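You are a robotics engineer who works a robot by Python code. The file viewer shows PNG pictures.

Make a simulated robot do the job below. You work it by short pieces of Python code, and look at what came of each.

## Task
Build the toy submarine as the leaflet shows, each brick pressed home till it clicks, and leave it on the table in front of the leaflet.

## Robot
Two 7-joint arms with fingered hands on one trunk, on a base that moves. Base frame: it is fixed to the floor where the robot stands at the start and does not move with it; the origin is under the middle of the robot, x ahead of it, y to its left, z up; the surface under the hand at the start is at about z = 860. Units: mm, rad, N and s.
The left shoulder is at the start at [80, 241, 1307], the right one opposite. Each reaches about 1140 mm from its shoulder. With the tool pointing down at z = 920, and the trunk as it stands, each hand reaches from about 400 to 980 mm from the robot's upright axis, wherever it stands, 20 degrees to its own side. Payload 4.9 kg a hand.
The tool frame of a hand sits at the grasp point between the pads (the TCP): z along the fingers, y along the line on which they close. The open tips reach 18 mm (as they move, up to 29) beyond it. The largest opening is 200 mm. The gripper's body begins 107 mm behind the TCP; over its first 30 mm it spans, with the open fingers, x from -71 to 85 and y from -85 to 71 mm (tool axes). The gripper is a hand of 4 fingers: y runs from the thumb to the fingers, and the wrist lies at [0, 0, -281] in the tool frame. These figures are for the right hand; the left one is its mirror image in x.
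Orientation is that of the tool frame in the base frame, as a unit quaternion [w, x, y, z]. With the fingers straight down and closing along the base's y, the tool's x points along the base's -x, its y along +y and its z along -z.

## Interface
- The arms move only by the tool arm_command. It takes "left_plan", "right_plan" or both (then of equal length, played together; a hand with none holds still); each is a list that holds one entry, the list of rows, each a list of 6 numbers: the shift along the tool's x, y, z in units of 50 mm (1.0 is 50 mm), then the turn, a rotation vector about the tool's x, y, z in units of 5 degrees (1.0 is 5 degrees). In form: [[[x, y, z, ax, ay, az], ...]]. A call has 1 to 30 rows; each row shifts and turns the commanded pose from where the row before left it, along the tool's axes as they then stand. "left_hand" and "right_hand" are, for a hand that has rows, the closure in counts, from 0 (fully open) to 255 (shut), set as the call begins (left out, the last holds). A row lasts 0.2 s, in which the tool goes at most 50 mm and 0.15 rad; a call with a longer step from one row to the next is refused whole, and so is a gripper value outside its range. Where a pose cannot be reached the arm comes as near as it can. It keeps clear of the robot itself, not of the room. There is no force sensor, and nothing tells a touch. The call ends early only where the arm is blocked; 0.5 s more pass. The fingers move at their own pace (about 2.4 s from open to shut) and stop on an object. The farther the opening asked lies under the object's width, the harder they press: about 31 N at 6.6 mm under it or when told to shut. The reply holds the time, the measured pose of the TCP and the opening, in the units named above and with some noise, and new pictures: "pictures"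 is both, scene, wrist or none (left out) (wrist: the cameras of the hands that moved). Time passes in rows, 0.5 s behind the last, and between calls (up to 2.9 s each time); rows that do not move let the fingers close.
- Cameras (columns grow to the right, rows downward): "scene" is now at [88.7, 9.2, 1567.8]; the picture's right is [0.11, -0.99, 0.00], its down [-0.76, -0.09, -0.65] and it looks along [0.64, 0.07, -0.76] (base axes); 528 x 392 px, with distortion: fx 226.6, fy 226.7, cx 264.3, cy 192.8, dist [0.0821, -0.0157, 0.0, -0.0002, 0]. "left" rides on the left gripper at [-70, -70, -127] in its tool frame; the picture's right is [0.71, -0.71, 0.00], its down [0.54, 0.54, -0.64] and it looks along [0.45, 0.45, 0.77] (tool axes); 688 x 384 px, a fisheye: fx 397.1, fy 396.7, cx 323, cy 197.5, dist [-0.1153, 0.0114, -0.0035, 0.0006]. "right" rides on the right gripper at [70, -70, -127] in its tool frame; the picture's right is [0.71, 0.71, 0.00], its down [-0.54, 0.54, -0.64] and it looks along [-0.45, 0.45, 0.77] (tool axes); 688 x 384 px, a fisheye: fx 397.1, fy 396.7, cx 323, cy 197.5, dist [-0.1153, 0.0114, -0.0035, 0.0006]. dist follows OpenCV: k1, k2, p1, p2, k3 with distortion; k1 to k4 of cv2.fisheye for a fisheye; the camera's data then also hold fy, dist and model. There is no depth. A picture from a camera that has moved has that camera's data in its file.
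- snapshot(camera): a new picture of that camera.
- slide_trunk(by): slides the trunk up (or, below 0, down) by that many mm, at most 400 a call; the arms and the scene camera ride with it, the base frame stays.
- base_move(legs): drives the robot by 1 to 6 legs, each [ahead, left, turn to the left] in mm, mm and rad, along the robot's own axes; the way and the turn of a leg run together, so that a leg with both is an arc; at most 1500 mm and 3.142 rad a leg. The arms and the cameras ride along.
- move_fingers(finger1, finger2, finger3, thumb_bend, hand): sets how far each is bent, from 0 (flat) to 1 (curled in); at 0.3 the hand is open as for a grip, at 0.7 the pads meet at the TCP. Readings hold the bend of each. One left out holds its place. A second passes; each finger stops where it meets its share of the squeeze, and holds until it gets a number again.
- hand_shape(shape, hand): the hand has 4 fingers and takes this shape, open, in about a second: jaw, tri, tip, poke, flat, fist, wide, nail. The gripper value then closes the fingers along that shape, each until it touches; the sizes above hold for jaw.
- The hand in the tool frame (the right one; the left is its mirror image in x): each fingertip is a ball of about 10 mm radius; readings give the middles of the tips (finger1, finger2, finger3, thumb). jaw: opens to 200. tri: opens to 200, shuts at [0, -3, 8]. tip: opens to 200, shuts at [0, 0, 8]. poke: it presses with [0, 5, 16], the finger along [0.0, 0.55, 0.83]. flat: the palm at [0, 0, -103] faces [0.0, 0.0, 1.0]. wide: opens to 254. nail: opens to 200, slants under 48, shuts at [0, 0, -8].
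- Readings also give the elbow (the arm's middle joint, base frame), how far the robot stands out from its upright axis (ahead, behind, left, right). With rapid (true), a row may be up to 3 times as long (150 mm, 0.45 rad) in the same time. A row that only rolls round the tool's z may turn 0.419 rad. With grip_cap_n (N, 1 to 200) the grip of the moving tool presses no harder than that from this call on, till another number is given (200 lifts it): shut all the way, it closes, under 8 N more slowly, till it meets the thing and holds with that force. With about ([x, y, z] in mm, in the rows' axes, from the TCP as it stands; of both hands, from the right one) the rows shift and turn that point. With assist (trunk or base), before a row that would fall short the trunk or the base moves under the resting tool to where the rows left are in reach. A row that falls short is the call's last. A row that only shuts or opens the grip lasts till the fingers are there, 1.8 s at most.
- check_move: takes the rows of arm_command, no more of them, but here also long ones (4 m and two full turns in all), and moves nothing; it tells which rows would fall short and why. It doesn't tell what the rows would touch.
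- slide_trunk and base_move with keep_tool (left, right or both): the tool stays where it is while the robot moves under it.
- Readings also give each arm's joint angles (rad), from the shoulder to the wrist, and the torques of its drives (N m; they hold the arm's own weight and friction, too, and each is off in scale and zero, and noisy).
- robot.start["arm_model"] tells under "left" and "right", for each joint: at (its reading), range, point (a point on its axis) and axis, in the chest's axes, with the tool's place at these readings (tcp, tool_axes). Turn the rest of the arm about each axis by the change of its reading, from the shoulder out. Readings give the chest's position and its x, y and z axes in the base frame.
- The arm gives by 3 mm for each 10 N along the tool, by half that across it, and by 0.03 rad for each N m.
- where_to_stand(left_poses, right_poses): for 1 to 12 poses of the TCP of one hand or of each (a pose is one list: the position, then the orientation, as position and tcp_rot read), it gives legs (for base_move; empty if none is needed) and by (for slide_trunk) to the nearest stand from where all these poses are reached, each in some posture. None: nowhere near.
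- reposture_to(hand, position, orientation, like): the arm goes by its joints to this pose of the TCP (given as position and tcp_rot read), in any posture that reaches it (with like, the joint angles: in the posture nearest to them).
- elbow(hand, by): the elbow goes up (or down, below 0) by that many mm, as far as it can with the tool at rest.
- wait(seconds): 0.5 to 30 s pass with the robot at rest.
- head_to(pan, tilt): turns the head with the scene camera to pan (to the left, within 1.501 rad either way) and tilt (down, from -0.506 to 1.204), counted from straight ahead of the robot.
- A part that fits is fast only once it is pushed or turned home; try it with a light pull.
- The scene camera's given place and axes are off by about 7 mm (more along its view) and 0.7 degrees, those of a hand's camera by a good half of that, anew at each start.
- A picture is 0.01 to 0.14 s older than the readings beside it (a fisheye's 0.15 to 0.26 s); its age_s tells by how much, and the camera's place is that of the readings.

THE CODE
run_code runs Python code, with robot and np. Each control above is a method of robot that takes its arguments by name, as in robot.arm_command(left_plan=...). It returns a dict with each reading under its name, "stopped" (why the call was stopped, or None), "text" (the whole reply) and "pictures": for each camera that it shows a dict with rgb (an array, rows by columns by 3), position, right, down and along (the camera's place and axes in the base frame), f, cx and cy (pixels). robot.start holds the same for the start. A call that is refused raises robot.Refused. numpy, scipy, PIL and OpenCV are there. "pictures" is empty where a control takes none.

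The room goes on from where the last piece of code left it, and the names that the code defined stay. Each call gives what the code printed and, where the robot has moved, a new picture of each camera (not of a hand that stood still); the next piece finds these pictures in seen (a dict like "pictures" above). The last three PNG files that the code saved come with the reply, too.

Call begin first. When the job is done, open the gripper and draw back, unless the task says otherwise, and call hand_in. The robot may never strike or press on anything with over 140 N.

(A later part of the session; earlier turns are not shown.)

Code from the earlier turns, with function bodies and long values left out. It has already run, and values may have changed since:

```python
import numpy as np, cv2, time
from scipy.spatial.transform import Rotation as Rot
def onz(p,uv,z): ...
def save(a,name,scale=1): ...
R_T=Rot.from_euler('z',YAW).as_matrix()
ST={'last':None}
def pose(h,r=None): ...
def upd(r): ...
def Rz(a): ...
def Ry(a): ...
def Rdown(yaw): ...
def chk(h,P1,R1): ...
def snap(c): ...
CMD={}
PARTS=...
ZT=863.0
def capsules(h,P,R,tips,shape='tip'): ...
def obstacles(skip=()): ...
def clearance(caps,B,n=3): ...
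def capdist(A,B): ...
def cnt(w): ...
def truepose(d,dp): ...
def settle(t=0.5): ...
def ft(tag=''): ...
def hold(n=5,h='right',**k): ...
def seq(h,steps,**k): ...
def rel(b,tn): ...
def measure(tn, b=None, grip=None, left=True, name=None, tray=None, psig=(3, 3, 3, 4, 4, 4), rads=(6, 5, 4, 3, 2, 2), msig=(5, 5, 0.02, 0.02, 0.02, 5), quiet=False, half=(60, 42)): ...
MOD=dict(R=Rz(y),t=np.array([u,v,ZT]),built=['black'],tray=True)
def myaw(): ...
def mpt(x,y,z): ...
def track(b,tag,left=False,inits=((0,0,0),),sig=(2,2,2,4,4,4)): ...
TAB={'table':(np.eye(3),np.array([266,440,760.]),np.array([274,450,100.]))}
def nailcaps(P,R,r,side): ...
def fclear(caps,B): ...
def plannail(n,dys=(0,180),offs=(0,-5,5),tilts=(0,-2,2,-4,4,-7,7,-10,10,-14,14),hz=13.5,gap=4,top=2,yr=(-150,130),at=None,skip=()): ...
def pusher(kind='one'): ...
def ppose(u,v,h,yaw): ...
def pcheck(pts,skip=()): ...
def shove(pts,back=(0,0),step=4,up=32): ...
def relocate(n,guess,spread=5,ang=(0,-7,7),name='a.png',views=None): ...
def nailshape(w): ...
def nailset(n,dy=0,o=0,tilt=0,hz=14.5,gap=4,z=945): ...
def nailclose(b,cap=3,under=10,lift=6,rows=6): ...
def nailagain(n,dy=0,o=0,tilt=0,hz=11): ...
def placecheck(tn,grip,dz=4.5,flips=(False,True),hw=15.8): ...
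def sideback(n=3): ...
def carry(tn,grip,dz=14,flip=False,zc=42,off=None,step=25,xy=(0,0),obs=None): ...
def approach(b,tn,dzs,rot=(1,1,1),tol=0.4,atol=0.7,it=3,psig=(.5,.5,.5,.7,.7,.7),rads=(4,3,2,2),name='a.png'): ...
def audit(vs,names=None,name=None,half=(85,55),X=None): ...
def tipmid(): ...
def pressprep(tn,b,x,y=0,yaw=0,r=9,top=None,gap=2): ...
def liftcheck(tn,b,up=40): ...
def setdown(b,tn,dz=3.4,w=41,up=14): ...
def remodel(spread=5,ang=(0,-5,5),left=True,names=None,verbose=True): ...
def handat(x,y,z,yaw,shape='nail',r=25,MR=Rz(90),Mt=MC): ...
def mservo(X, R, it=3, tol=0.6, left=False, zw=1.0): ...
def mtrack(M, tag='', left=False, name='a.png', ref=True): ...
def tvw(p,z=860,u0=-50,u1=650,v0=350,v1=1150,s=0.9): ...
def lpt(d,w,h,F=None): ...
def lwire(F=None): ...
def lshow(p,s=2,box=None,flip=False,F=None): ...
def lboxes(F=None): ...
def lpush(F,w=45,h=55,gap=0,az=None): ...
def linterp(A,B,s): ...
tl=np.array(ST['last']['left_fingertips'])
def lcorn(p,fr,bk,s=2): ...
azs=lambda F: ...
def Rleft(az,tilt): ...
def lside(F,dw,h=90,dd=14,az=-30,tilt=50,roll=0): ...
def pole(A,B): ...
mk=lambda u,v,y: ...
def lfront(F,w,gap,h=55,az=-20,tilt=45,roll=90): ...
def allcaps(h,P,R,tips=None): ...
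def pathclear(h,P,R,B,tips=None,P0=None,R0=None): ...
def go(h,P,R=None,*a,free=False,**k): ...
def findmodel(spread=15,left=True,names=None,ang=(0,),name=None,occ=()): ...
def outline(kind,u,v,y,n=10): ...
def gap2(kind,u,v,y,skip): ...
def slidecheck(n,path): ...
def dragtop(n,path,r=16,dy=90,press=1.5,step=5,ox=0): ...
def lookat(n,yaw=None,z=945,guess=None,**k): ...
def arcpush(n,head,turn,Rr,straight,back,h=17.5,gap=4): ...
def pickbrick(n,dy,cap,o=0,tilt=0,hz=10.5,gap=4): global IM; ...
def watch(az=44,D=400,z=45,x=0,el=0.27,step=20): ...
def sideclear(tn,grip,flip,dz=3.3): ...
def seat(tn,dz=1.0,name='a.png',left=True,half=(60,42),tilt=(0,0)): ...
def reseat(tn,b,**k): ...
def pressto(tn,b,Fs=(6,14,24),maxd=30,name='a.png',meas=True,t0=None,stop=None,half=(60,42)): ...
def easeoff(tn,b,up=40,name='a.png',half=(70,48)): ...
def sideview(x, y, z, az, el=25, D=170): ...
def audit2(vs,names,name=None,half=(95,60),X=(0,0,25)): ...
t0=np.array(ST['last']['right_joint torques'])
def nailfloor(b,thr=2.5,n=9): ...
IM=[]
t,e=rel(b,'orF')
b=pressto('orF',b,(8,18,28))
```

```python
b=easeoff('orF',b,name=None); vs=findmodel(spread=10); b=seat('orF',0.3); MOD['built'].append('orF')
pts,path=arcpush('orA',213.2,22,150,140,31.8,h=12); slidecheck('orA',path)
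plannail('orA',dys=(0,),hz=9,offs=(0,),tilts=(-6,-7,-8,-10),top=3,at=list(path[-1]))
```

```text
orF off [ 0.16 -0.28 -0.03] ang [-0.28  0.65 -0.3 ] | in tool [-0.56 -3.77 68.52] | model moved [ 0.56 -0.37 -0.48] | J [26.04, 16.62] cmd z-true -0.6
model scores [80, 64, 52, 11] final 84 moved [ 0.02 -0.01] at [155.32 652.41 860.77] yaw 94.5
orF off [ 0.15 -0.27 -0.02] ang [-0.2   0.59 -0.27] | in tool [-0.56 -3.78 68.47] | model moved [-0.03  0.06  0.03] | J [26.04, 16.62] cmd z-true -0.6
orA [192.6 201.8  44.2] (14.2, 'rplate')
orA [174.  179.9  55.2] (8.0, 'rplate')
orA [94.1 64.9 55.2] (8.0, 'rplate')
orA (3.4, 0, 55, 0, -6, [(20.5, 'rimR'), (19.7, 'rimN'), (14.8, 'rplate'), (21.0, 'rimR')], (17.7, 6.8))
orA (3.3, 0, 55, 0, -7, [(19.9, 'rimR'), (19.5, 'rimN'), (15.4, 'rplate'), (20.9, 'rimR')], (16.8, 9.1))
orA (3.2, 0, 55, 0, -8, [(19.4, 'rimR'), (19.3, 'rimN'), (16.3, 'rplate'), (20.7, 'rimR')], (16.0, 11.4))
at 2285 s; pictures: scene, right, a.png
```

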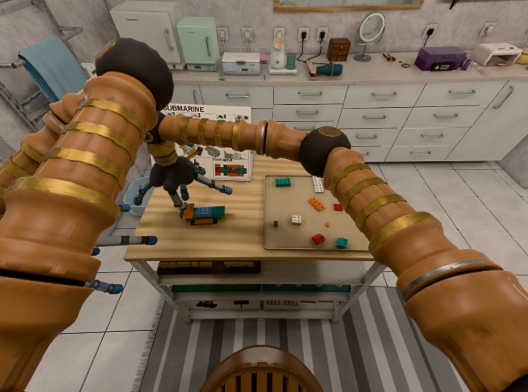

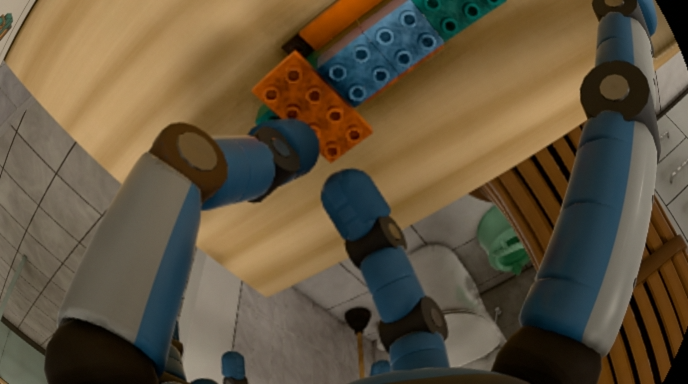

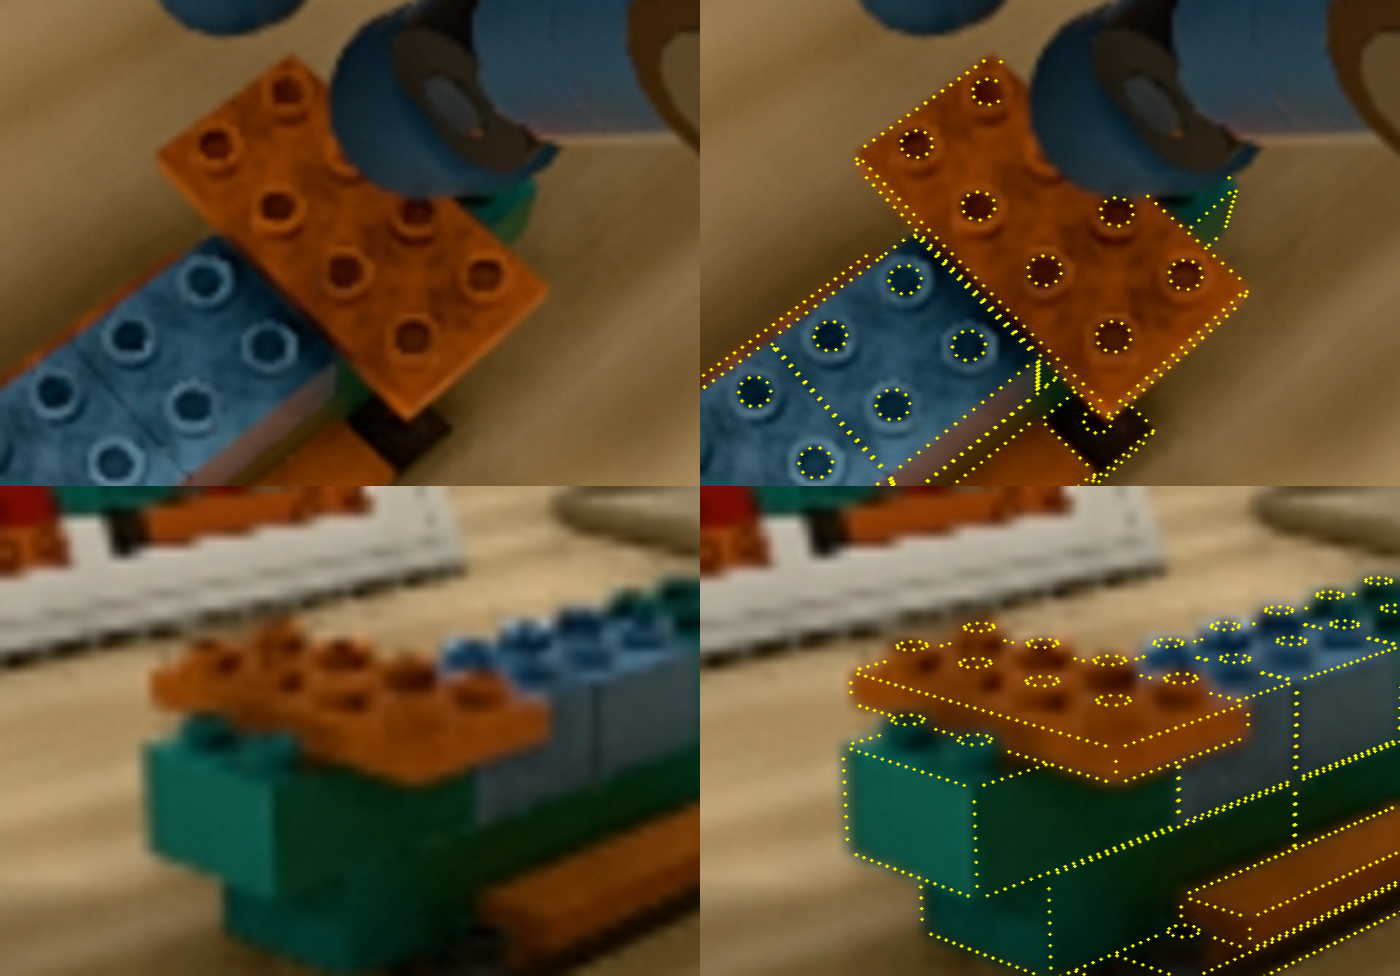

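```python
go('right',CMD['right'][0]+[0,0,25],quiet=True); go('right',[190,400,975],Rdown(50),quiet=True)
pusher(10); pts=[(a,b_,c,d-180) for a,b_,c,d in pts]; pcheck(pts+[tuple((np.array(pts[-1])+pts[-2])/2)],['orA'])
shove(pts,back=(1,1.5),step=5); lookat('orA',guess=path[-1])
plannail('orA',dys=(0,),hz=9,offs=(0,),tilts=(-6,-7,-8,-10),top=3)
```

```text
pusher [[153.6, 0.3, -20.2], [0.5, 10.3, 7.4], [-138.8, -0.2, -9.9], [0.0, -10.5, 8.4]]
(253.4, 244.9, 12.0, 33.19999999999999) [(28.1, 'yellow'), (3.3, 'orA'), (10.7, 'rimF'), (3.8, 'orA')] left 485
(250.1, 242.7, 12.0, 33.19999999999999) [(29.6, 'yellow'), (40.3, 'wplate'), (10.1, 't24C'), (15.5, 'wplate')] left 486
(222.6, 231.0, 12.0, 44.19999999999999) [(50.2, 'yellow'), (50.6, 'white'), (-4.4, 't24C'), (32.9, 'wplate')] left 486
(197.8, 214.2, 12.0, 55.19999999999999) [(61.6, 'rplate'), (51.5, 'yellow'), (26.2, 't24C'), (42.4, 'rplate')] left 496
(117.9, 99.2, 12.0, 55.19999999999999) [(25.6, 'greyB'), (39.4, 'tslA'), (49.2, 'rplate'), (51.4, 'rplate')] left 554
(np.float64(157.85000000000002), np.float64(156.7), np.float64(12.0), np.float64(55.19999999999999)) [(13.7, 'greyB'), (18.2, 'yellow'), (62.6, 'wplate'), (6.2, 'rplate')] left 521
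servo 1 true-P [0.43 0.5  0.36] [1.34, 22.21, 17.31, 1.56] misfit {}
servo 1 true-P [ 0.56  0.27 -0.03] [1.26, 22.1, 17.1, 1.37] misfit {}
orA score 84 [95.38 66.77 54.62] misfit {}
orA (3.4, 0, 55, 0, -6, [(18.1, 'rimR'), (21.0, 'rimN'), (14.2, 'rplate'), (22.3, 'rimR')], (15.3, 6.8))
orA (3.3, 0, 55, 0, -7, [(17.6, 'rimR'), (20.8, 'rimN'), (14.8, 'rplate'), (22.1, 'rimR')], (14.4, 9.1))
orA (3.2, 0, 55, 0, -8, [(17.0, 'rimR'), (20.6, 'rimN'), (15.6, 'rplate'), (21.9, 'rimR')], (13.6, 11.4))
at 2313 s; pictures: scene, right, a.png
```

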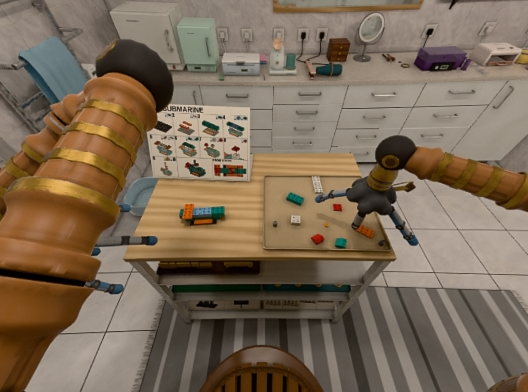

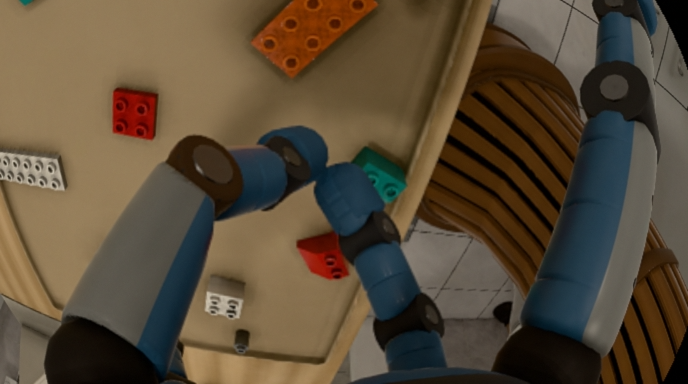

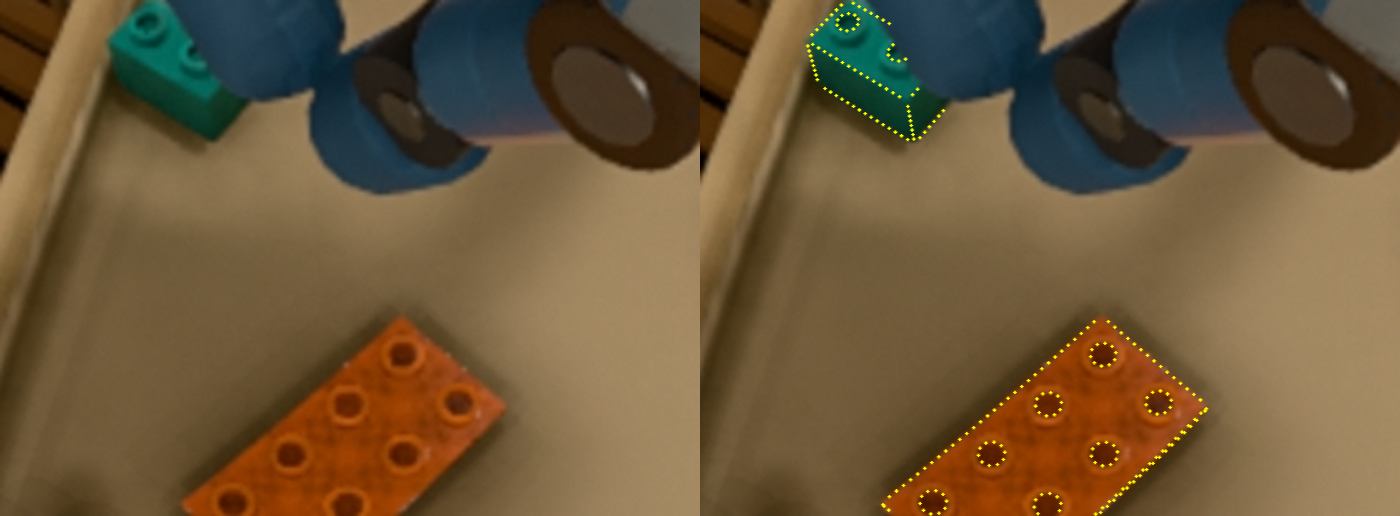

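```python
ps=snap('scene'); X=onz(ps,[(295,199)],ZT+15)[0]; print(X)
go('right',CMD['right'][0]+[0,0,20],quiet=True)
lookat('t24C',yaw=0,guess=(X[0]-8,X[1]-10,55),z=960,spread=8,ang=(0,-15,15))
def lhold(x,y,z,az=None,tilt=45,roll=0):
    # the two lower tips of the closed left hand rest on the model point
    R=Rleft(myaw()+180 if az is None else az,tilt)@Rz(roll); T=tl@R.T; lo=T[np.argsort(T[:,2])[:2]].mean(0)
    return mpt(x,y,z)+[0,0,9.3]-lo,R
tl=np.array([[-12.6,0,9],[0,12.9,9],[12.9,0,9],[0,-12.9,9.]])
Pr,Rr_=mpt(-80,0,52),Rdown(myaw()-90)@Ry(-7); CR=nailcaps(Pr,Rr_,23,(128,-1))+allcaps('right',Pr,Rr_)[12:]
for az in (myaw()-180,myaw()-160):
  for tilt in (35,45):
    for roll in (0,90):
        P,R=lhold(47,0,55.65,az,tilt,roll); print(round(az),tilt,roll,round(capdist(allcaps('left',P,R,tl),CR)),clearance(allcaps('left',P,R,tl),{**TAB,**lboxes()},1),chk('left',P,R)[:110])
```

```text
[233.52 307.27 880.5 ]
t24C score 93 [237.94 299.17  59.33] misfit {}
-85 35 0 20 [(55.2, 'table', 'th')] every row is in reach
left fingertips at the last pose, as now bent (base frame): [[804.0, 476.0, 887.0], [768
-85 35 90 20 [(55.2, 'table', 'f2')] every row is in reach
left fingertips at the last pose, as now bent (base frame): [[953.0, 433.0, 887.0], [804
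-85 45 0 24 [(55.2, 'table', 'th')] every row is in reach
left fingertips at the last pose, as now bent (base frame): [[801.0, 469.0, 877.0], [770
-85 45 90 24 [(55.1, 'table', 'f2')] every row is in reach
left fingertips at the last pose, as now bent (base frame): [[951.0, 425.0, 878.0], [802
-65 35 0 14 [(55.2, 'table', 'th')] every row is in reach
left fingertips at the last pose, as now bent (base frame): [[781.0, 452.0, 887.0], [789
-65 35 90 14 [(55.2, 'table', 'f2')] every row is in reach
left fingertips at the last pose, as now bent (base frame): [[936.0, 462.0, 887.0], [781
-65 45 0 19 [(55.2, 'table', 'th')] every row is in reach
left fingertips at the last pose, as now bent (base frame): [[781.0, 444.0, 877.0], [788
-65 45 90 19 [(55.1, 'table', 'f2')] every row is in reach
left fingertips at the last pose, as now bent (base frame): [[937.0, 455.0, 878.0], [782
at 2317 s; pictures: scene, right, a.png
```

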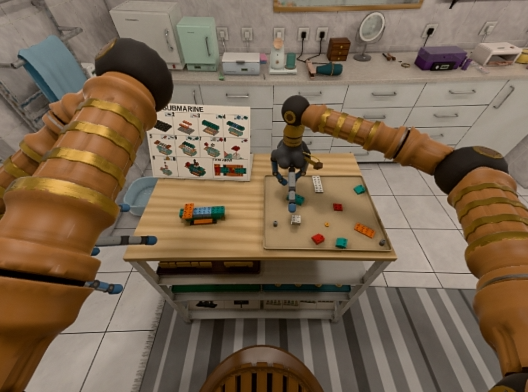

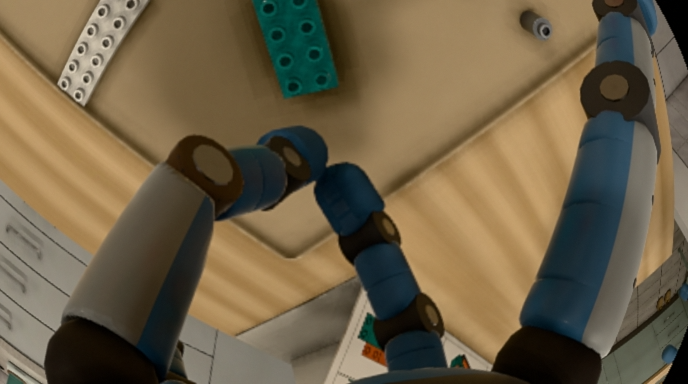

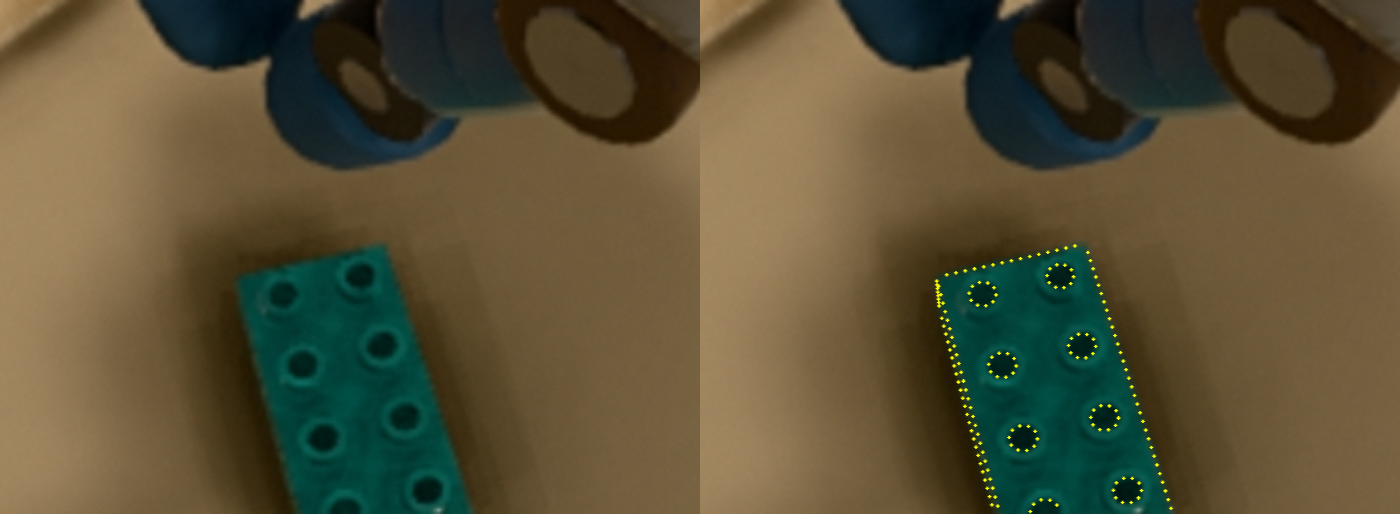

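```python
def pcheck(pts,skip=(),lim=1.5):
    tips=np.array(ST['last']['right_fingertips']); Q=np.array(pts,float); worst=(99,)
    for i in range(len(Q)):
        for s in ([1] if i==0 else np.linspace(0,1,2+int(np.linalg.norm(Q[i,:2]-Q[i-1,:2])/12))[1:]):
            w=Q[i] if i==0 else Q[i-1]+(Q[i]-Q[i-1])*s; P,R=ppose(*w); C=[(a,b,r-1.5) for a,b,r in capsules('right',P,R,tips)]
            c=fclear(C,obstacles(skip if i else ())); f=int(np.argmin([x[0] for x in c])); worst=min(worst,(c[f][0],c[f][1],f,w.round(0).tolist()))
    print('push clearance',worst); assert worst[0]>=lim
def pickplate(n,dy=0,o=0,tilt=-7,cap=3.5,gap=4):
    global IM; IM=[]
    b=nailset(n,dy,o,tilt,hz=12,gap=gap); b=nailfloor(b)
    hold(8,hand=cnt(ST['w']-12),grip_cap_n=cap); b=track(b,'pinch')
    seq('right',[[0,0,3]]*2); b=track(b,'up'); seq('right',[[0,0,2]]); settle(1); b=track(b,'wait'); g0=b.grip[0].copy(); settle(2); b=track(b,'wait2'); ft()
    save(np.vstack([np.hstack(IM[i:i+2]) for i in (1,4)]),'b.png')
    assert b.t[2]>ZT+2 and abs(b.grip[0][2]-g0[2])<0.7, 'not held'
    del PARTS[n]; return b
b=pickplate('orA')
```

```text
fit {('r0', 'orA'): (175, 0.15), ('r0', 'tray'): (528, 0.27)}
orA at [ 95.69  66.32 865.5 ] [ 0.   -0.   54.83] moved [ 0.31 -0.45  0.21] | hand -cmd [-3.6   3.56  2.32] dp [-0.18  0.07  0.97  0.14  0.01  0.06]
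servo 1 true-P [ 0.25  0.73 -1.37] [1.02, 18.28, 16.43, 2.44] misfit {}
servo 2 true-P [ 0.69  0.23 -0.38] [0.94, 17.82, 16.4, 2.52] misfit {}
open t 2333.2 sc 83 z 0.1 in tool [1.93 0.03 3.47] rot 0 tips [29.8 -7.8] [-30.7  -8.4] ball h 11.8 J [17.82, 16.4]
down F 4.1 t 2336.0 sc 88 z 0.1 in tool [1.79 0.08 0.63] rot [-0.13 -0.02 -0.05] tips [29.  -8.9] [-30.7  -8.4] ball h 9.5 J [17.02, 15.17]
pinch t 2338.0 sc 76 z -0.0 in tool [ 2.01 -0.3  -0.12] rot [-0.12 -0.08 -0.08] tips [24.4 -8.8] [-22.7  -8.2] ball h 8.5 J [17.22, 14.75]
up t 2338.9 sc 68 z 2.4 in tool [ 2.29 -0.52  3.3 ] rot [-0.96 -0.34 -0.14] tips [22.4 -8.9] [-22.7  -8.2] ball h 14.4 J [17.77, 16.16]
wait t 2340.3 sc 70 z 3.5 in tool [ 2.39 -0.64  3.62] rot [-1.04 -0.26 -0.26] tips [22.4 -8.9] [-22.7  -7.5] ball h 15.5 J [17.81, 16.27]
wait2 t 2342.3 sc 68 z 3.5 in tool [ 2.41 -0.65  3.6 ] rot [-1.08 -0.23 -0.27] tips [22.4 -8.9] [-22.7  -7.5] ball h 15.5 J [17.94, 16.33]
 2342.3 nail 27.0 [0.13, 0.71, 0.15, 0.6] [[132.4, 0.0, -2.8], [0.4, 22.4, -8.9], [-131.0, -0.4, -2.1], [0.3, -22.7, -7.5]]
at 2342 s; pictures: scene, right, b.png
```

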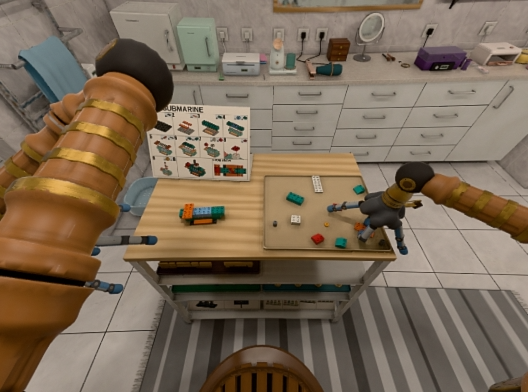

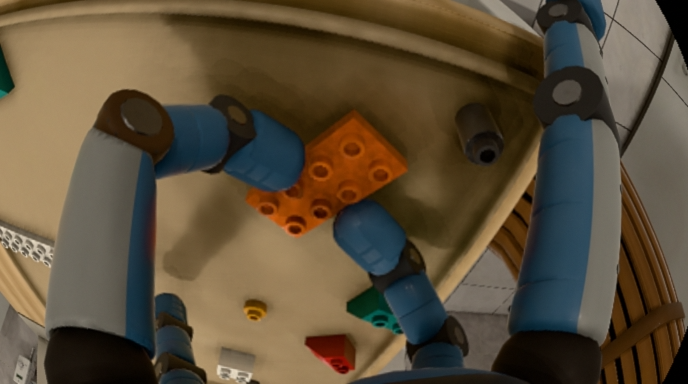

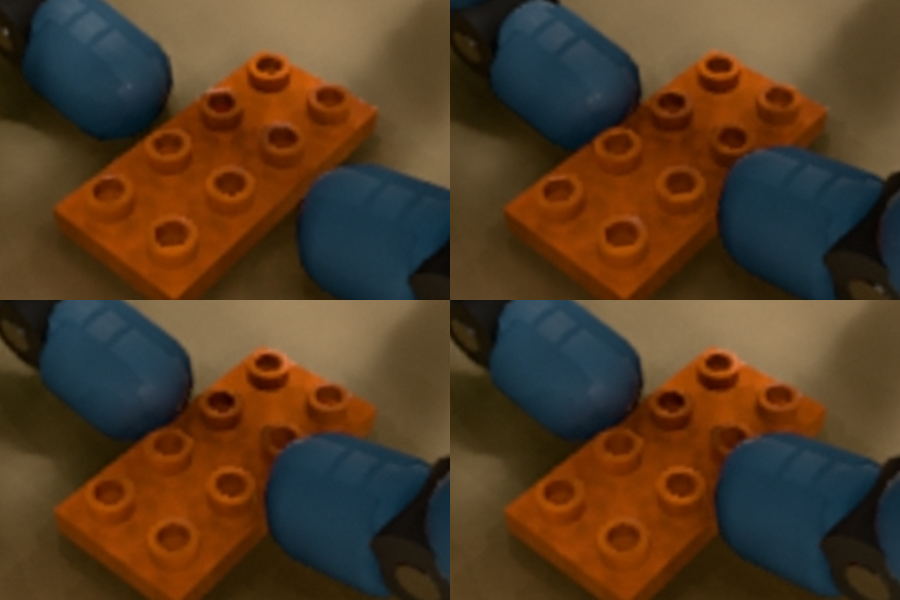

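```python
ST['off']=np.array([1,-5.,0])
go('right',CMD['right'][0]+[0,0,55],quiet=True,step=8); b=track(b,'up')
watch(42,400,x=-30,z=50)
b=carry('orR',b.grip,dz=22,flip=180,zc=80,step=18)
b=approach(b,'orR',(11,))
```

```text
up t 2344.1 sc 78 z 56.2 in tool [ 2.21 -0.97  4.13] rot [-3.55 -0.36 -0.33] tips [22.4 -8.9] [-22.9  -7. ] ball h 68.5 J [18.22, 16.55]
left err [-1.48 -0.87  5.5 ] [(45.8, 'table', 'th')]
orR off [ 3.28  1.61 23.72] ang [-0.1   2.06 -0.34] | in tool [ 2.57 -0.97  3.5 ] | model moved [0.73 0.13 0.05] | J [22.84, 17.07] cmd z-true -1.1
orR off [-1.17 -0.15 10.71] ang [-0.12  0.62  0.19] | in tool [ 2.5  -0.92  3.61] | model moved [-0.91  0.28 -0.02] | J [22.99, 17.19] cmd z-true -1.0
orR off [-0.8   0.12 11.63] ang [-0.33  0.23  0.18] | in tool [ 2.5  -0.94  3.6 ] | model moved [ 0.79 -0.21  0.05] | J [22.35, 16.89] cmd z-true -1.7
orR off [-0.45  0.2  10.68] ang [0.09 0.25 0.2 ] | in tool [ 2.52 -0.99  3.55] | model moved [-0.17 -0.01 -0.09] | J [22.55, 17.13] cmd z-true -1.1
at 2358 s; pictures: scene, right, left, a.png
```

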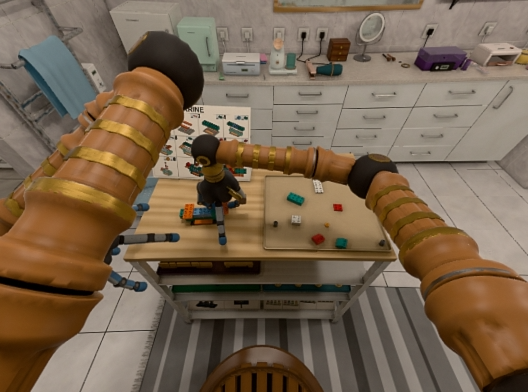

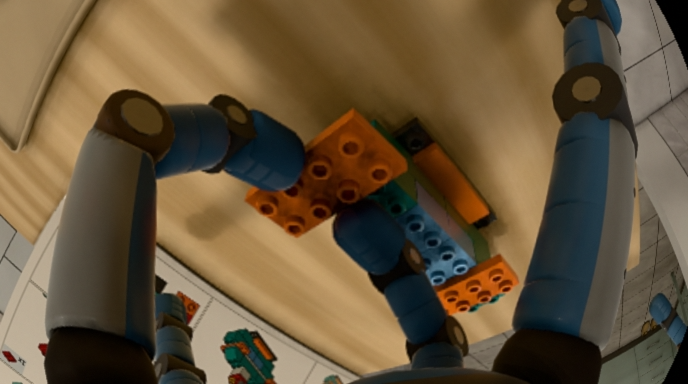

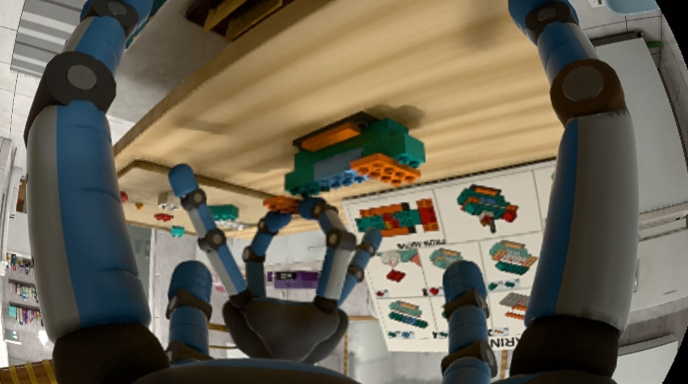

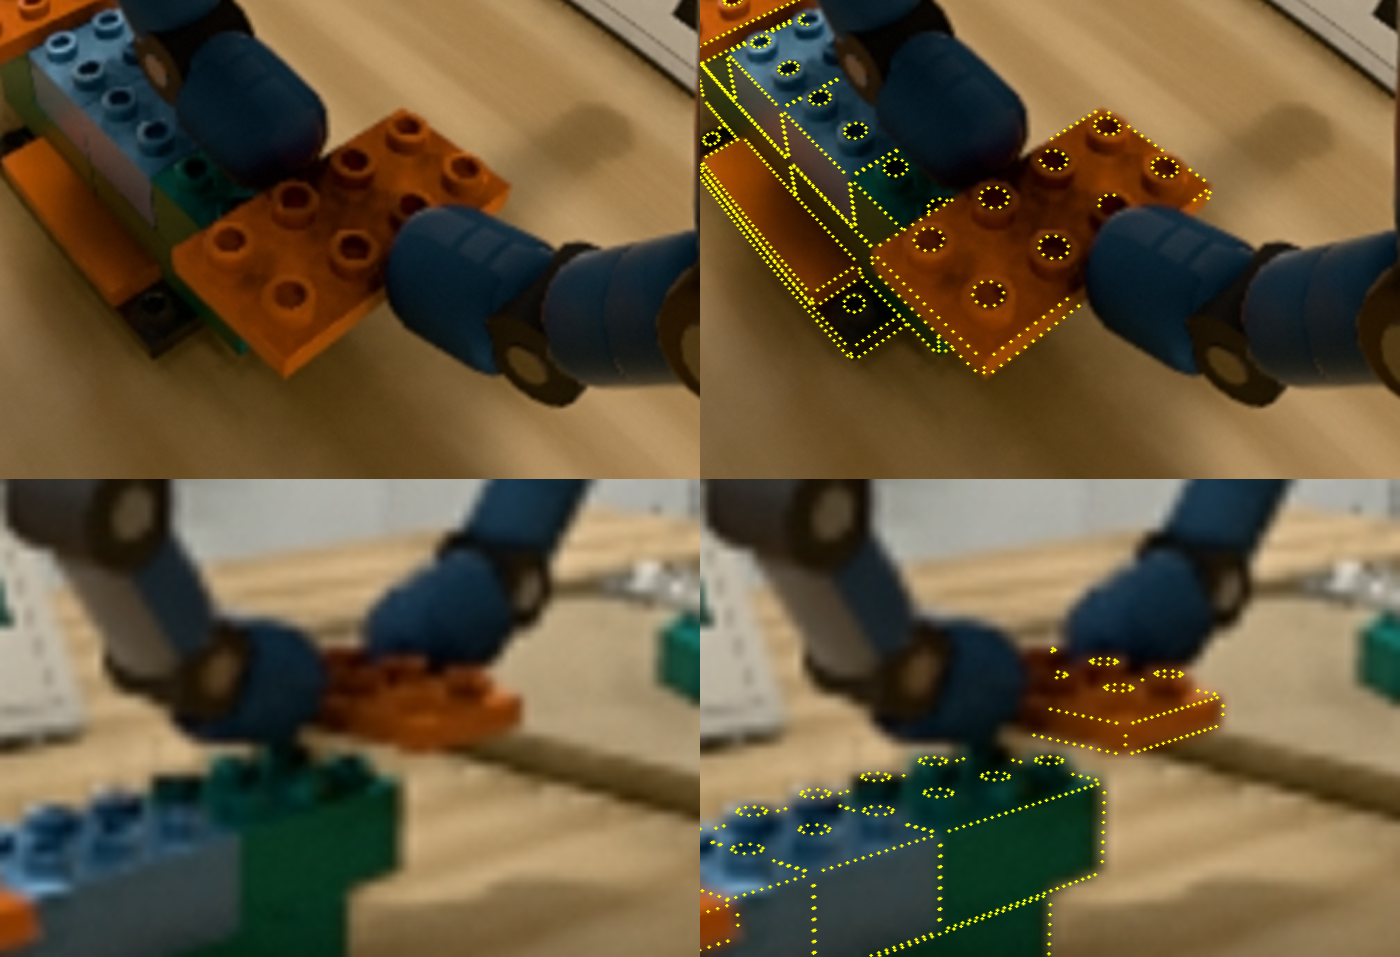

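```python
code=r'''
def jac(h,r=None,X=None):
    r=r or ST['last']; am=robot.start['arm_model'][h]; q=np.array(r[h+'_joint angles'])-am['at']
    pts=np.array(am['point'],float); ax=np.array(am['axis'],float); tcp=np.array(am['tcp'],float)
    for i in range(7):
        D=Rot.from_rotvec(ax[i]/np.linalg.norm(ax[i])*q[i]).as_matrix(); c=pts[i].copy()
        pts[i+1:]=c+(pts[i+1:]-c)@D.T; ax[i+1:]=ax[i+1:]@D.T; tcp=c+D@(tcp-c)
    C=R_T.T@np.array(r['chest axes']).T
    return np.cross(ax,tcp-pts)@C.T/1000
def fvec(h,t0):
    # force on the tool (table axes) from the change of the first four torques and the wrist's
    J=jac(h); d=np.array(ST['last'][h+'_joint torques'])-t0
    return -np.linalg.lstsq(J[:6],d[:6],rcond=None)[0]
def fz(h,t0):
    J=jac(h)[:,2]; d=np.array(ST['last'][h+'_joint torques'])-t0
    return float(-(J@d)/(J@J))
'''
open('h37.py','w').write(code); exec(code)
print(jac('right')[:,2],jac('left')[:,2])
upd(robot.arm_command(left_plan=[[[0.]*6]*14],left_hand=255,grip_cap_n=12)); tl=np.array(ST['last']['left_fingertips']); print(tl,ST['last']['right_width'],ST['last']['right_fingertips'])
b=measure('orR',grip=b.grip,left=False,quiet=True,psig=(.5,.5,.5,.7,.7,.7),rads=(4,3,2,2))
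P,R=lhold(48,0,55.65,myaw()-180,45,0)
go('left',P+[0,60,30],R,step=20); go('left',P+[0,0,12],R,step=10); settle()
b=measure('orR',grip=b.grip,left=True,quiet=True,psig=(.5,.5,.5,.7,.7,.7),rads=(4,3,2,2),name='a.png',half=(110,70))
m=ST['m']; Pl,Rl=truepose(m['vs'][1],m['DP'][1]); print('left tips in model',(Pl+tl@Rl.T-MOD['t'])@MOD['R'])
```

```text
[ 0.    0.48  0.43  0.12 -0.03 -0.   -0.  ] [-0.    0.32 -0.2   0.02  0.02 -0.16  0.  ]
[[-12.2   0.1  10. ]
 [ -1.1   9.3  10.2]
 [ 11.1   0.5  11.4]
 [  0.3  -8.3   9. ]] 26.6 [[137.5, 0.8, -5.5], [0.4, 22.4, -8.9], [-131.0, -0.4, -2.1], [0.5, -23.5, -7.9]]
orR off [-0.1  -0.04 10.44] ang [0.12 0.31 0.29] | in tool [ 2.51 -1.    3.56] | model moved [ 0.2  -1.12 -0.13] | J [22.37, 16.94] cmd z-true -0.8
left at [153.35 760.51 971.2 ] err [-0.01 -0.69  3.72] aerr [-0.2   0.18 -0.52] w 0.0
left at [154.28 701.17 954.  ] err [ 0.92 -0.02  4.52] aerr [-0.17 -0.05 -0.15] w 0.0
orR off [-0.27 -0.08 10.46] ang [0.17 0.35 0.36] | in tool [ 2.5  -1.01  3.57] | model moved [ 0.34  0.24 -0.08] | J [22.16, 17.12] cmd z-true -0.9
left tips in model [[47.2   7.15 80.18]
 [36.93  5.92 90.22]
 [34.3  -8.91 91.16]
 [45.78 -7.6  83.02]]
at 2374 s; pictures: scene, left, a.png
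```

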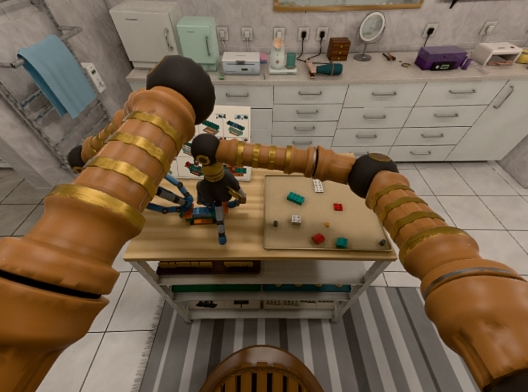

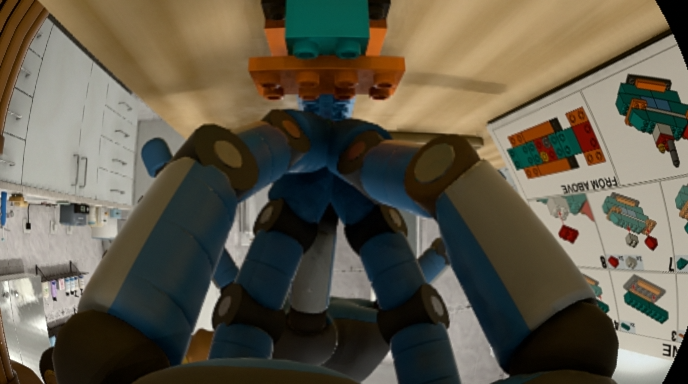

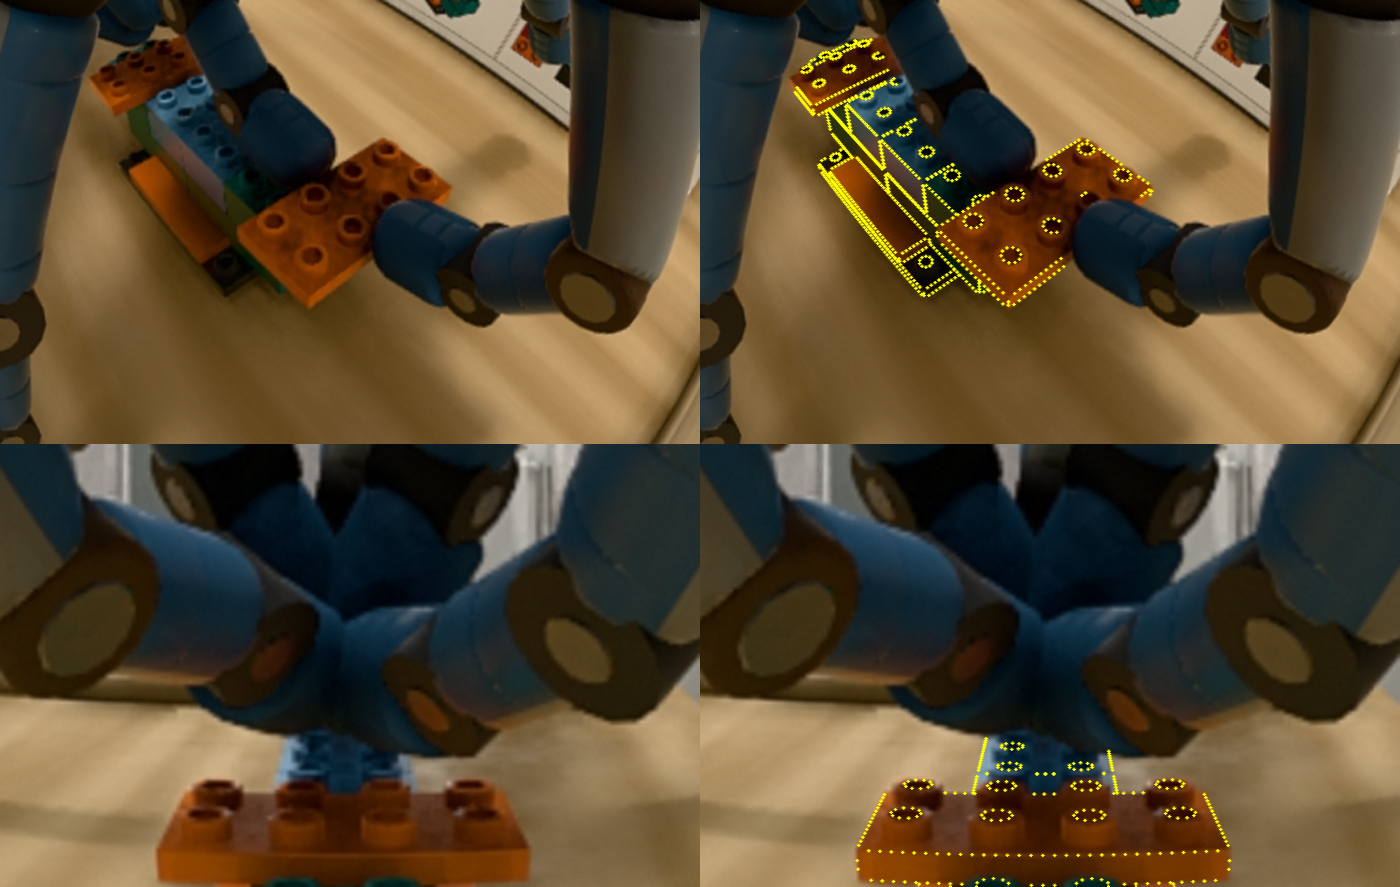

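```python
def ltips():
    m=ST['m']; Pl,Rl=truepose(m['vs'][1],m['DP'][1]); return (Pl+np.array(ST['last']['left_fingertips'])@Rl.T-MOD['t'])@MOD['R']
def mm(b,tn,**k): return measure(tn,grip=b.grip,quiet=True,psig=(.5,.5,.7,.9,.9,.7),rads=(4,3,2,2),**k)
P,R=lhold(45,0,55.65,myaw()-180,33,0); print(capdist(allcaps('left',P,R),allcaps('right',*pose('right'))))
go('left',P+[0,0,3],R,step=6,astep=.05); settle(); b=mm(b,'orR'); print(ltips())
tl0=np.array(ST['last']['left_joint torques'])
for i in range(14):
    go('left',CMD['left'][0]-[0,0,1.2],quiet=True); F=fz('left',tl0); print(i,'%.1f'%F,end=' | ')
    if F>5: break
settle(); b=mm(b,'orR',name='a.png',half=(110,70)); print(ltips(),fz('left',tl0))
```

```text
19.214022028684646
left at [154.83 696.35 941.6 ] err [0.65 0.38 1.03] aerr [-0.19 -0.31  0.1 ] w 0.0
orR off [-0.74  0.11 10.66] ang [0.18 0.38 0.33] | in tool [ 2.54 -1.05  3.51] | model moved [-0.36  0.73  0.09] | J [22.74, 17.07] cmd z-true -1.0
[[43.75  6.79 69.09]
 [31.63  5.58 76.81]
 [28.76 -8.75 77.71]
 [41.8  -7.95 71.66]]
0 -0.5 | 1 0.5 | 2 -1.0 | 3 0.9 | 4 6.0 | orR off [-1.01  0.13 10.82] ang [0.23 0.35 0.41] | in tool [ 2.56 -1.07  3.42] | model moved [ 0.01  0.37 -0.07] | J [22.86, 17.09] cmd z-true -1.1
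[[43.85  6.11 65.2 ]
 [31.73  4.91 72.93]
 [28.17 -9.63 73.96]
 [41.91 -8.63 67.81]] 2.747571544179407
at 2385 s; pictures: scene, left, a.png
```

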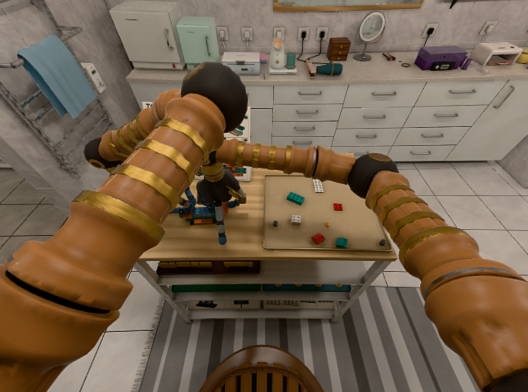

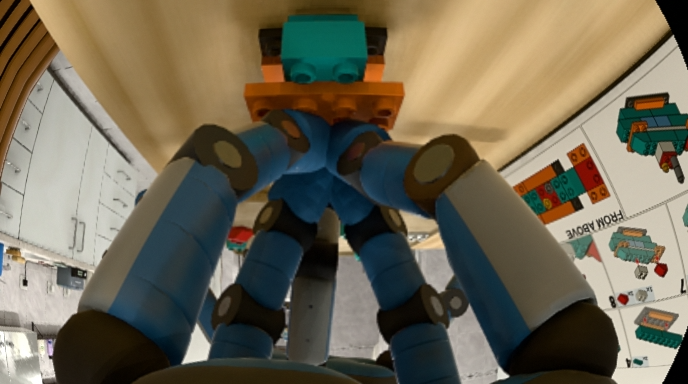

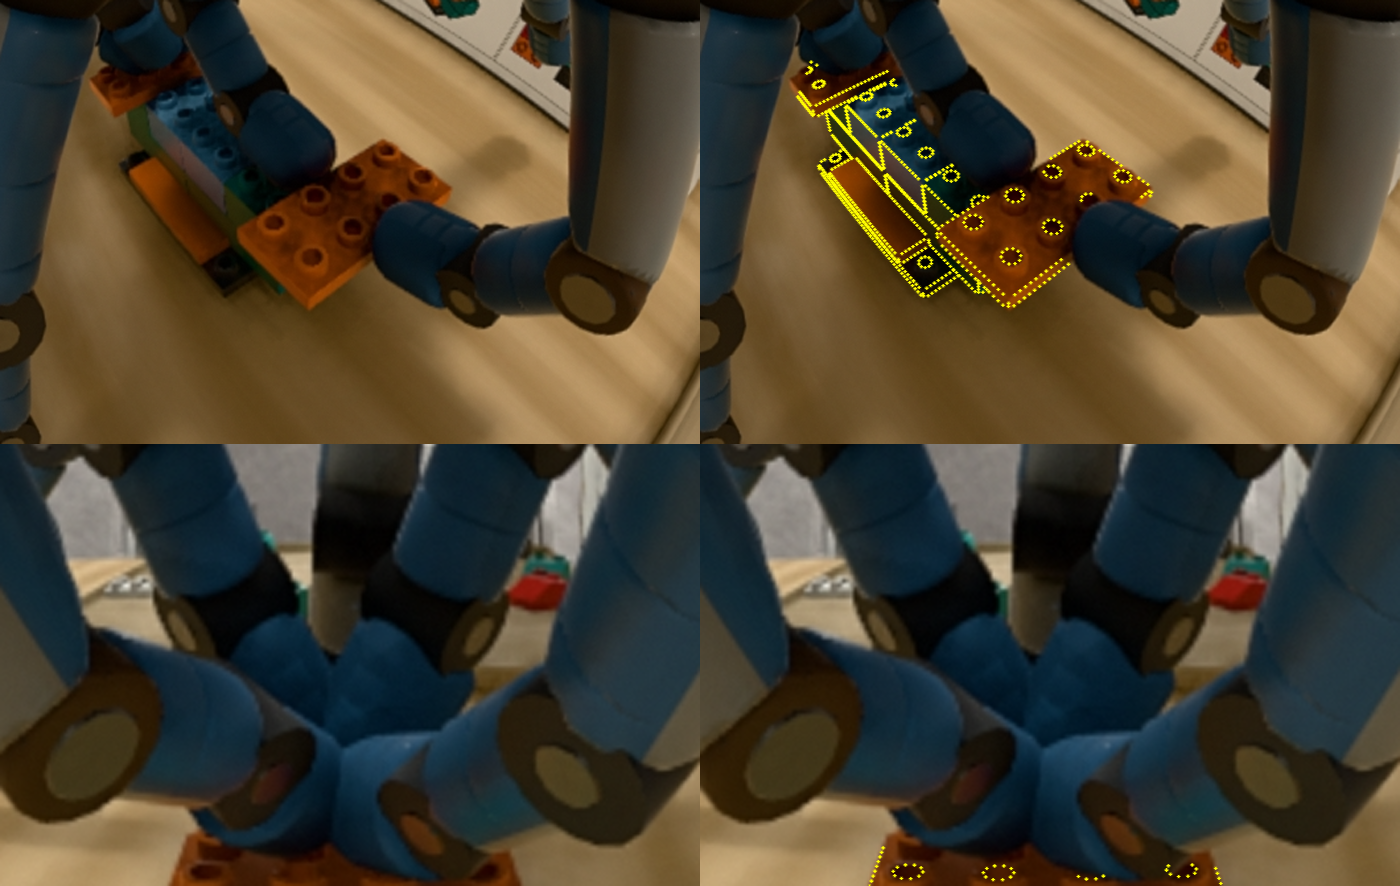

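```python
go('left',CMD['left'][0]-[0,0,2.5],quiet=True); settle(); b=mm(b,'orR'); print(ltips()[[0,3]],fz('left',tl0))
b=approach(b,'orR',(6.2,),tol=.35,it=4,name=None)
t,e=rel(b,'orR'); assert np.abs(t[:2]).max()<0.7 and np.abs(e).max()<1.2
t0=np.array(ST['last']['right_joint torques']); ST['t0']=t0
for i in range(8):
    go('right',CMD['right'][0]-[0,0,1.2],quiet=True); b=mm(b,'orR',name='a.png'); F=fz('right',t0); print('   F %.1f left %.1f'%(F,fz('left',tl0)),ST['last']['right_fingertips'][1::2])
    if F>5 or rel(b,'orR')[0][2]<2.4: break
```

```text
orR off [-1.04  0.16 10.74] ang [0.23 0.33 0.36] | in tool [ 2.58 -1.09  3.42] | model moved [-0.69 -0.37  0.05] | J [22.72, 17.07] cmd z-true -1.0
[[44.68  6.28 66.17]
 [41.05 -8.25 67.64]] 10.117646869949237
orR off [-0.14  0.36  5.65] ang [0.12 0.36 0.03] | in tool [ 2.56 -1.09  3.44] | model moved [-0.33 -0.09 -0.05] | J [22.66, 17.02] cmd z-true -0.5
orR off [0.51 0.24 6.5 ] ang [ 0.01  0.05 -0.01] | in tool [ 2.56 -1.08  3.43] | model moved [ 0.4  -0.13  0.05] | J [22.36, 16.82] cmd z-true -1.0
orR off [ 0.92 -0.05  5.92] ang [0.02 0.05 0.04] | in tool [ 2.55 -1.09  3.44] | model moved [-0.04  0.03 -0.05] | J [22.38, 17.23] cmd z-true -0.6
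orR off [ 1.26 -0.98  4.81] ang [ 0.14 -0.11  0.09] | in tool [ 2.55 -1.07  3.44] | model moved [-0.82  0.23 -0.1 ] | J [22.39, 17.01] cmd z-true 0.7
Traceback (most recent call last):
  File "code270", line 3, in <module>
    t,e=rel(b,'orR'); assert np.abs(t[:2]).max()<0.7 and np.abs(e).max()<1.2
                             ^^^^^^^^^^^^^^^^^^^^^^^^^^^^^^^^^^^^^^^^^^^^^^^
AssertionError
at 2393 s; pictures: scene, right
```

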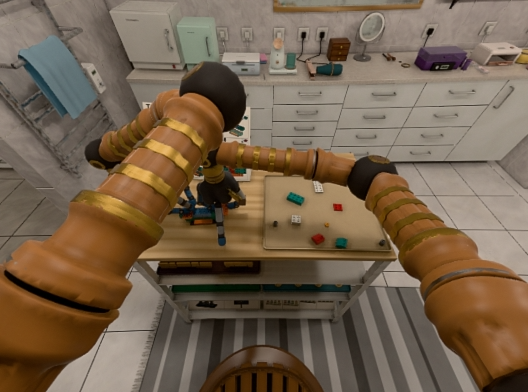

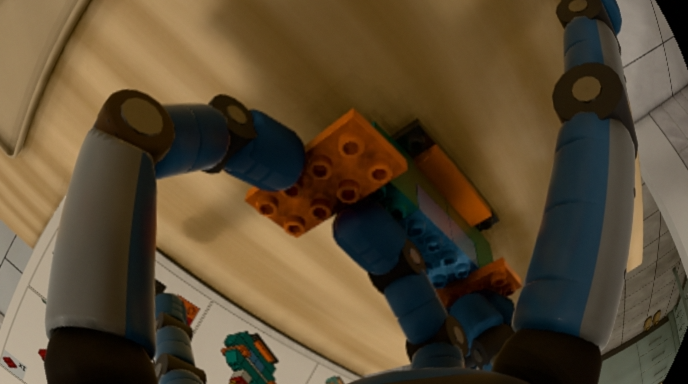

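```python
def fine(b,tn,dz,off=(0,0),tol=.4,it=8,gain=.6,left=True):
    for i in range(it):
        t,e=rel(b,tn); d=np.array([off[0],off[1],dz])-t
        if np.abs(d[:2]).max()<tol and abs(d[2])<.9: break
        seq('right',[MOD['R']@(d*gain)]); settle(); b=mm(b,tn,left=left)
    return b
b=fine(b,'orR',5.6)
```

```text
orR off [-0.76  0.08  6.66] ang [ 0.12 -0.13  0.03] | in tool [ 2.56 -1.09  3.43] | model moved [0.38 0.28 0.12] | J [22.19, 17.12] cmd z-true -0.7
orR off [0.19 0.3  6.12] ang [-0.01 -0.08  0.11] | in tool [ 2.53 -1.08  3.46] | model moved [-0.28 -0.14 -0.15] | J [22.44, 17.01] cmd z-true -0.8
at 2395 s; pictures: scene
```

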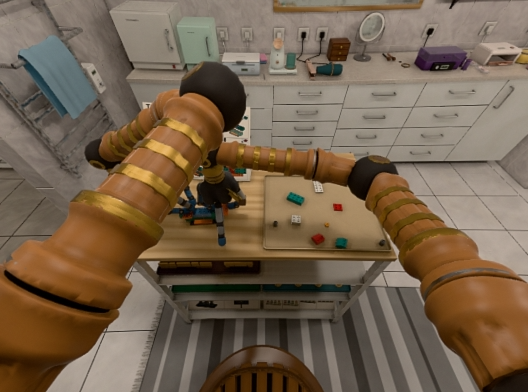

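```python
t0=np.array(ST['last']['right_joint torques']); ST['t0']=t0
for i in range(9):
    go('right',CMD['right'][0]-[0,0,2.4 if i==0 else 1.2],quiet=True); settle(); b=mm(b,'orR',name='a.png'); F=fz('right',t0); print('   F %.1f left %.1f'%(F,fz('left',tl0)),ST['last']['right_fingertips'][1::2])
    t,e=rel(b,'orR')
    if F>5 or t[2]<2.4 or np.abs(e).max()>4: break
```

```text
orR off [-0.18  0.13  3.75] ang [ 0.1  -0.39  0.01] | in tool [ 2.53 -1.06  3.54] | model moved [0.93 0.14 0.2 ] | J [22.75, 17.37] cmd z-true -0.9
   F -0.5 left 10.3 [[0.4, 22.4, -8.9], [0.5, -23.5, -7.9]]
orR off [ 0.04 -0.17  2.71] ang [ 0.53 -1.13  0.11] | in tool [ 2.53 -0.86  3.58] | model moved [-0.72 -0.04 -0.02] | J [22.16, 16.04] cmd z-true -1.1
   F 1.7 left 8.3 [[0.4, 22.4, -8.9], [0.5, -23.5, -7.9]]
orR off [-0.05 -0.25  2.22] ang [ 1.06 -2.21  0.13] | in tool [ 2.6  -0.88  3.46] | model moved [-0.05  0.43  0.06] | J [21.93, 15.51] cmd z-true -1.7
   F 2.4 left 9.9 [[0.4, 22.4, -8.9], [0.5, -23.5, -7.9]]
at 2398 s; pictures: scene, right, a.png
```

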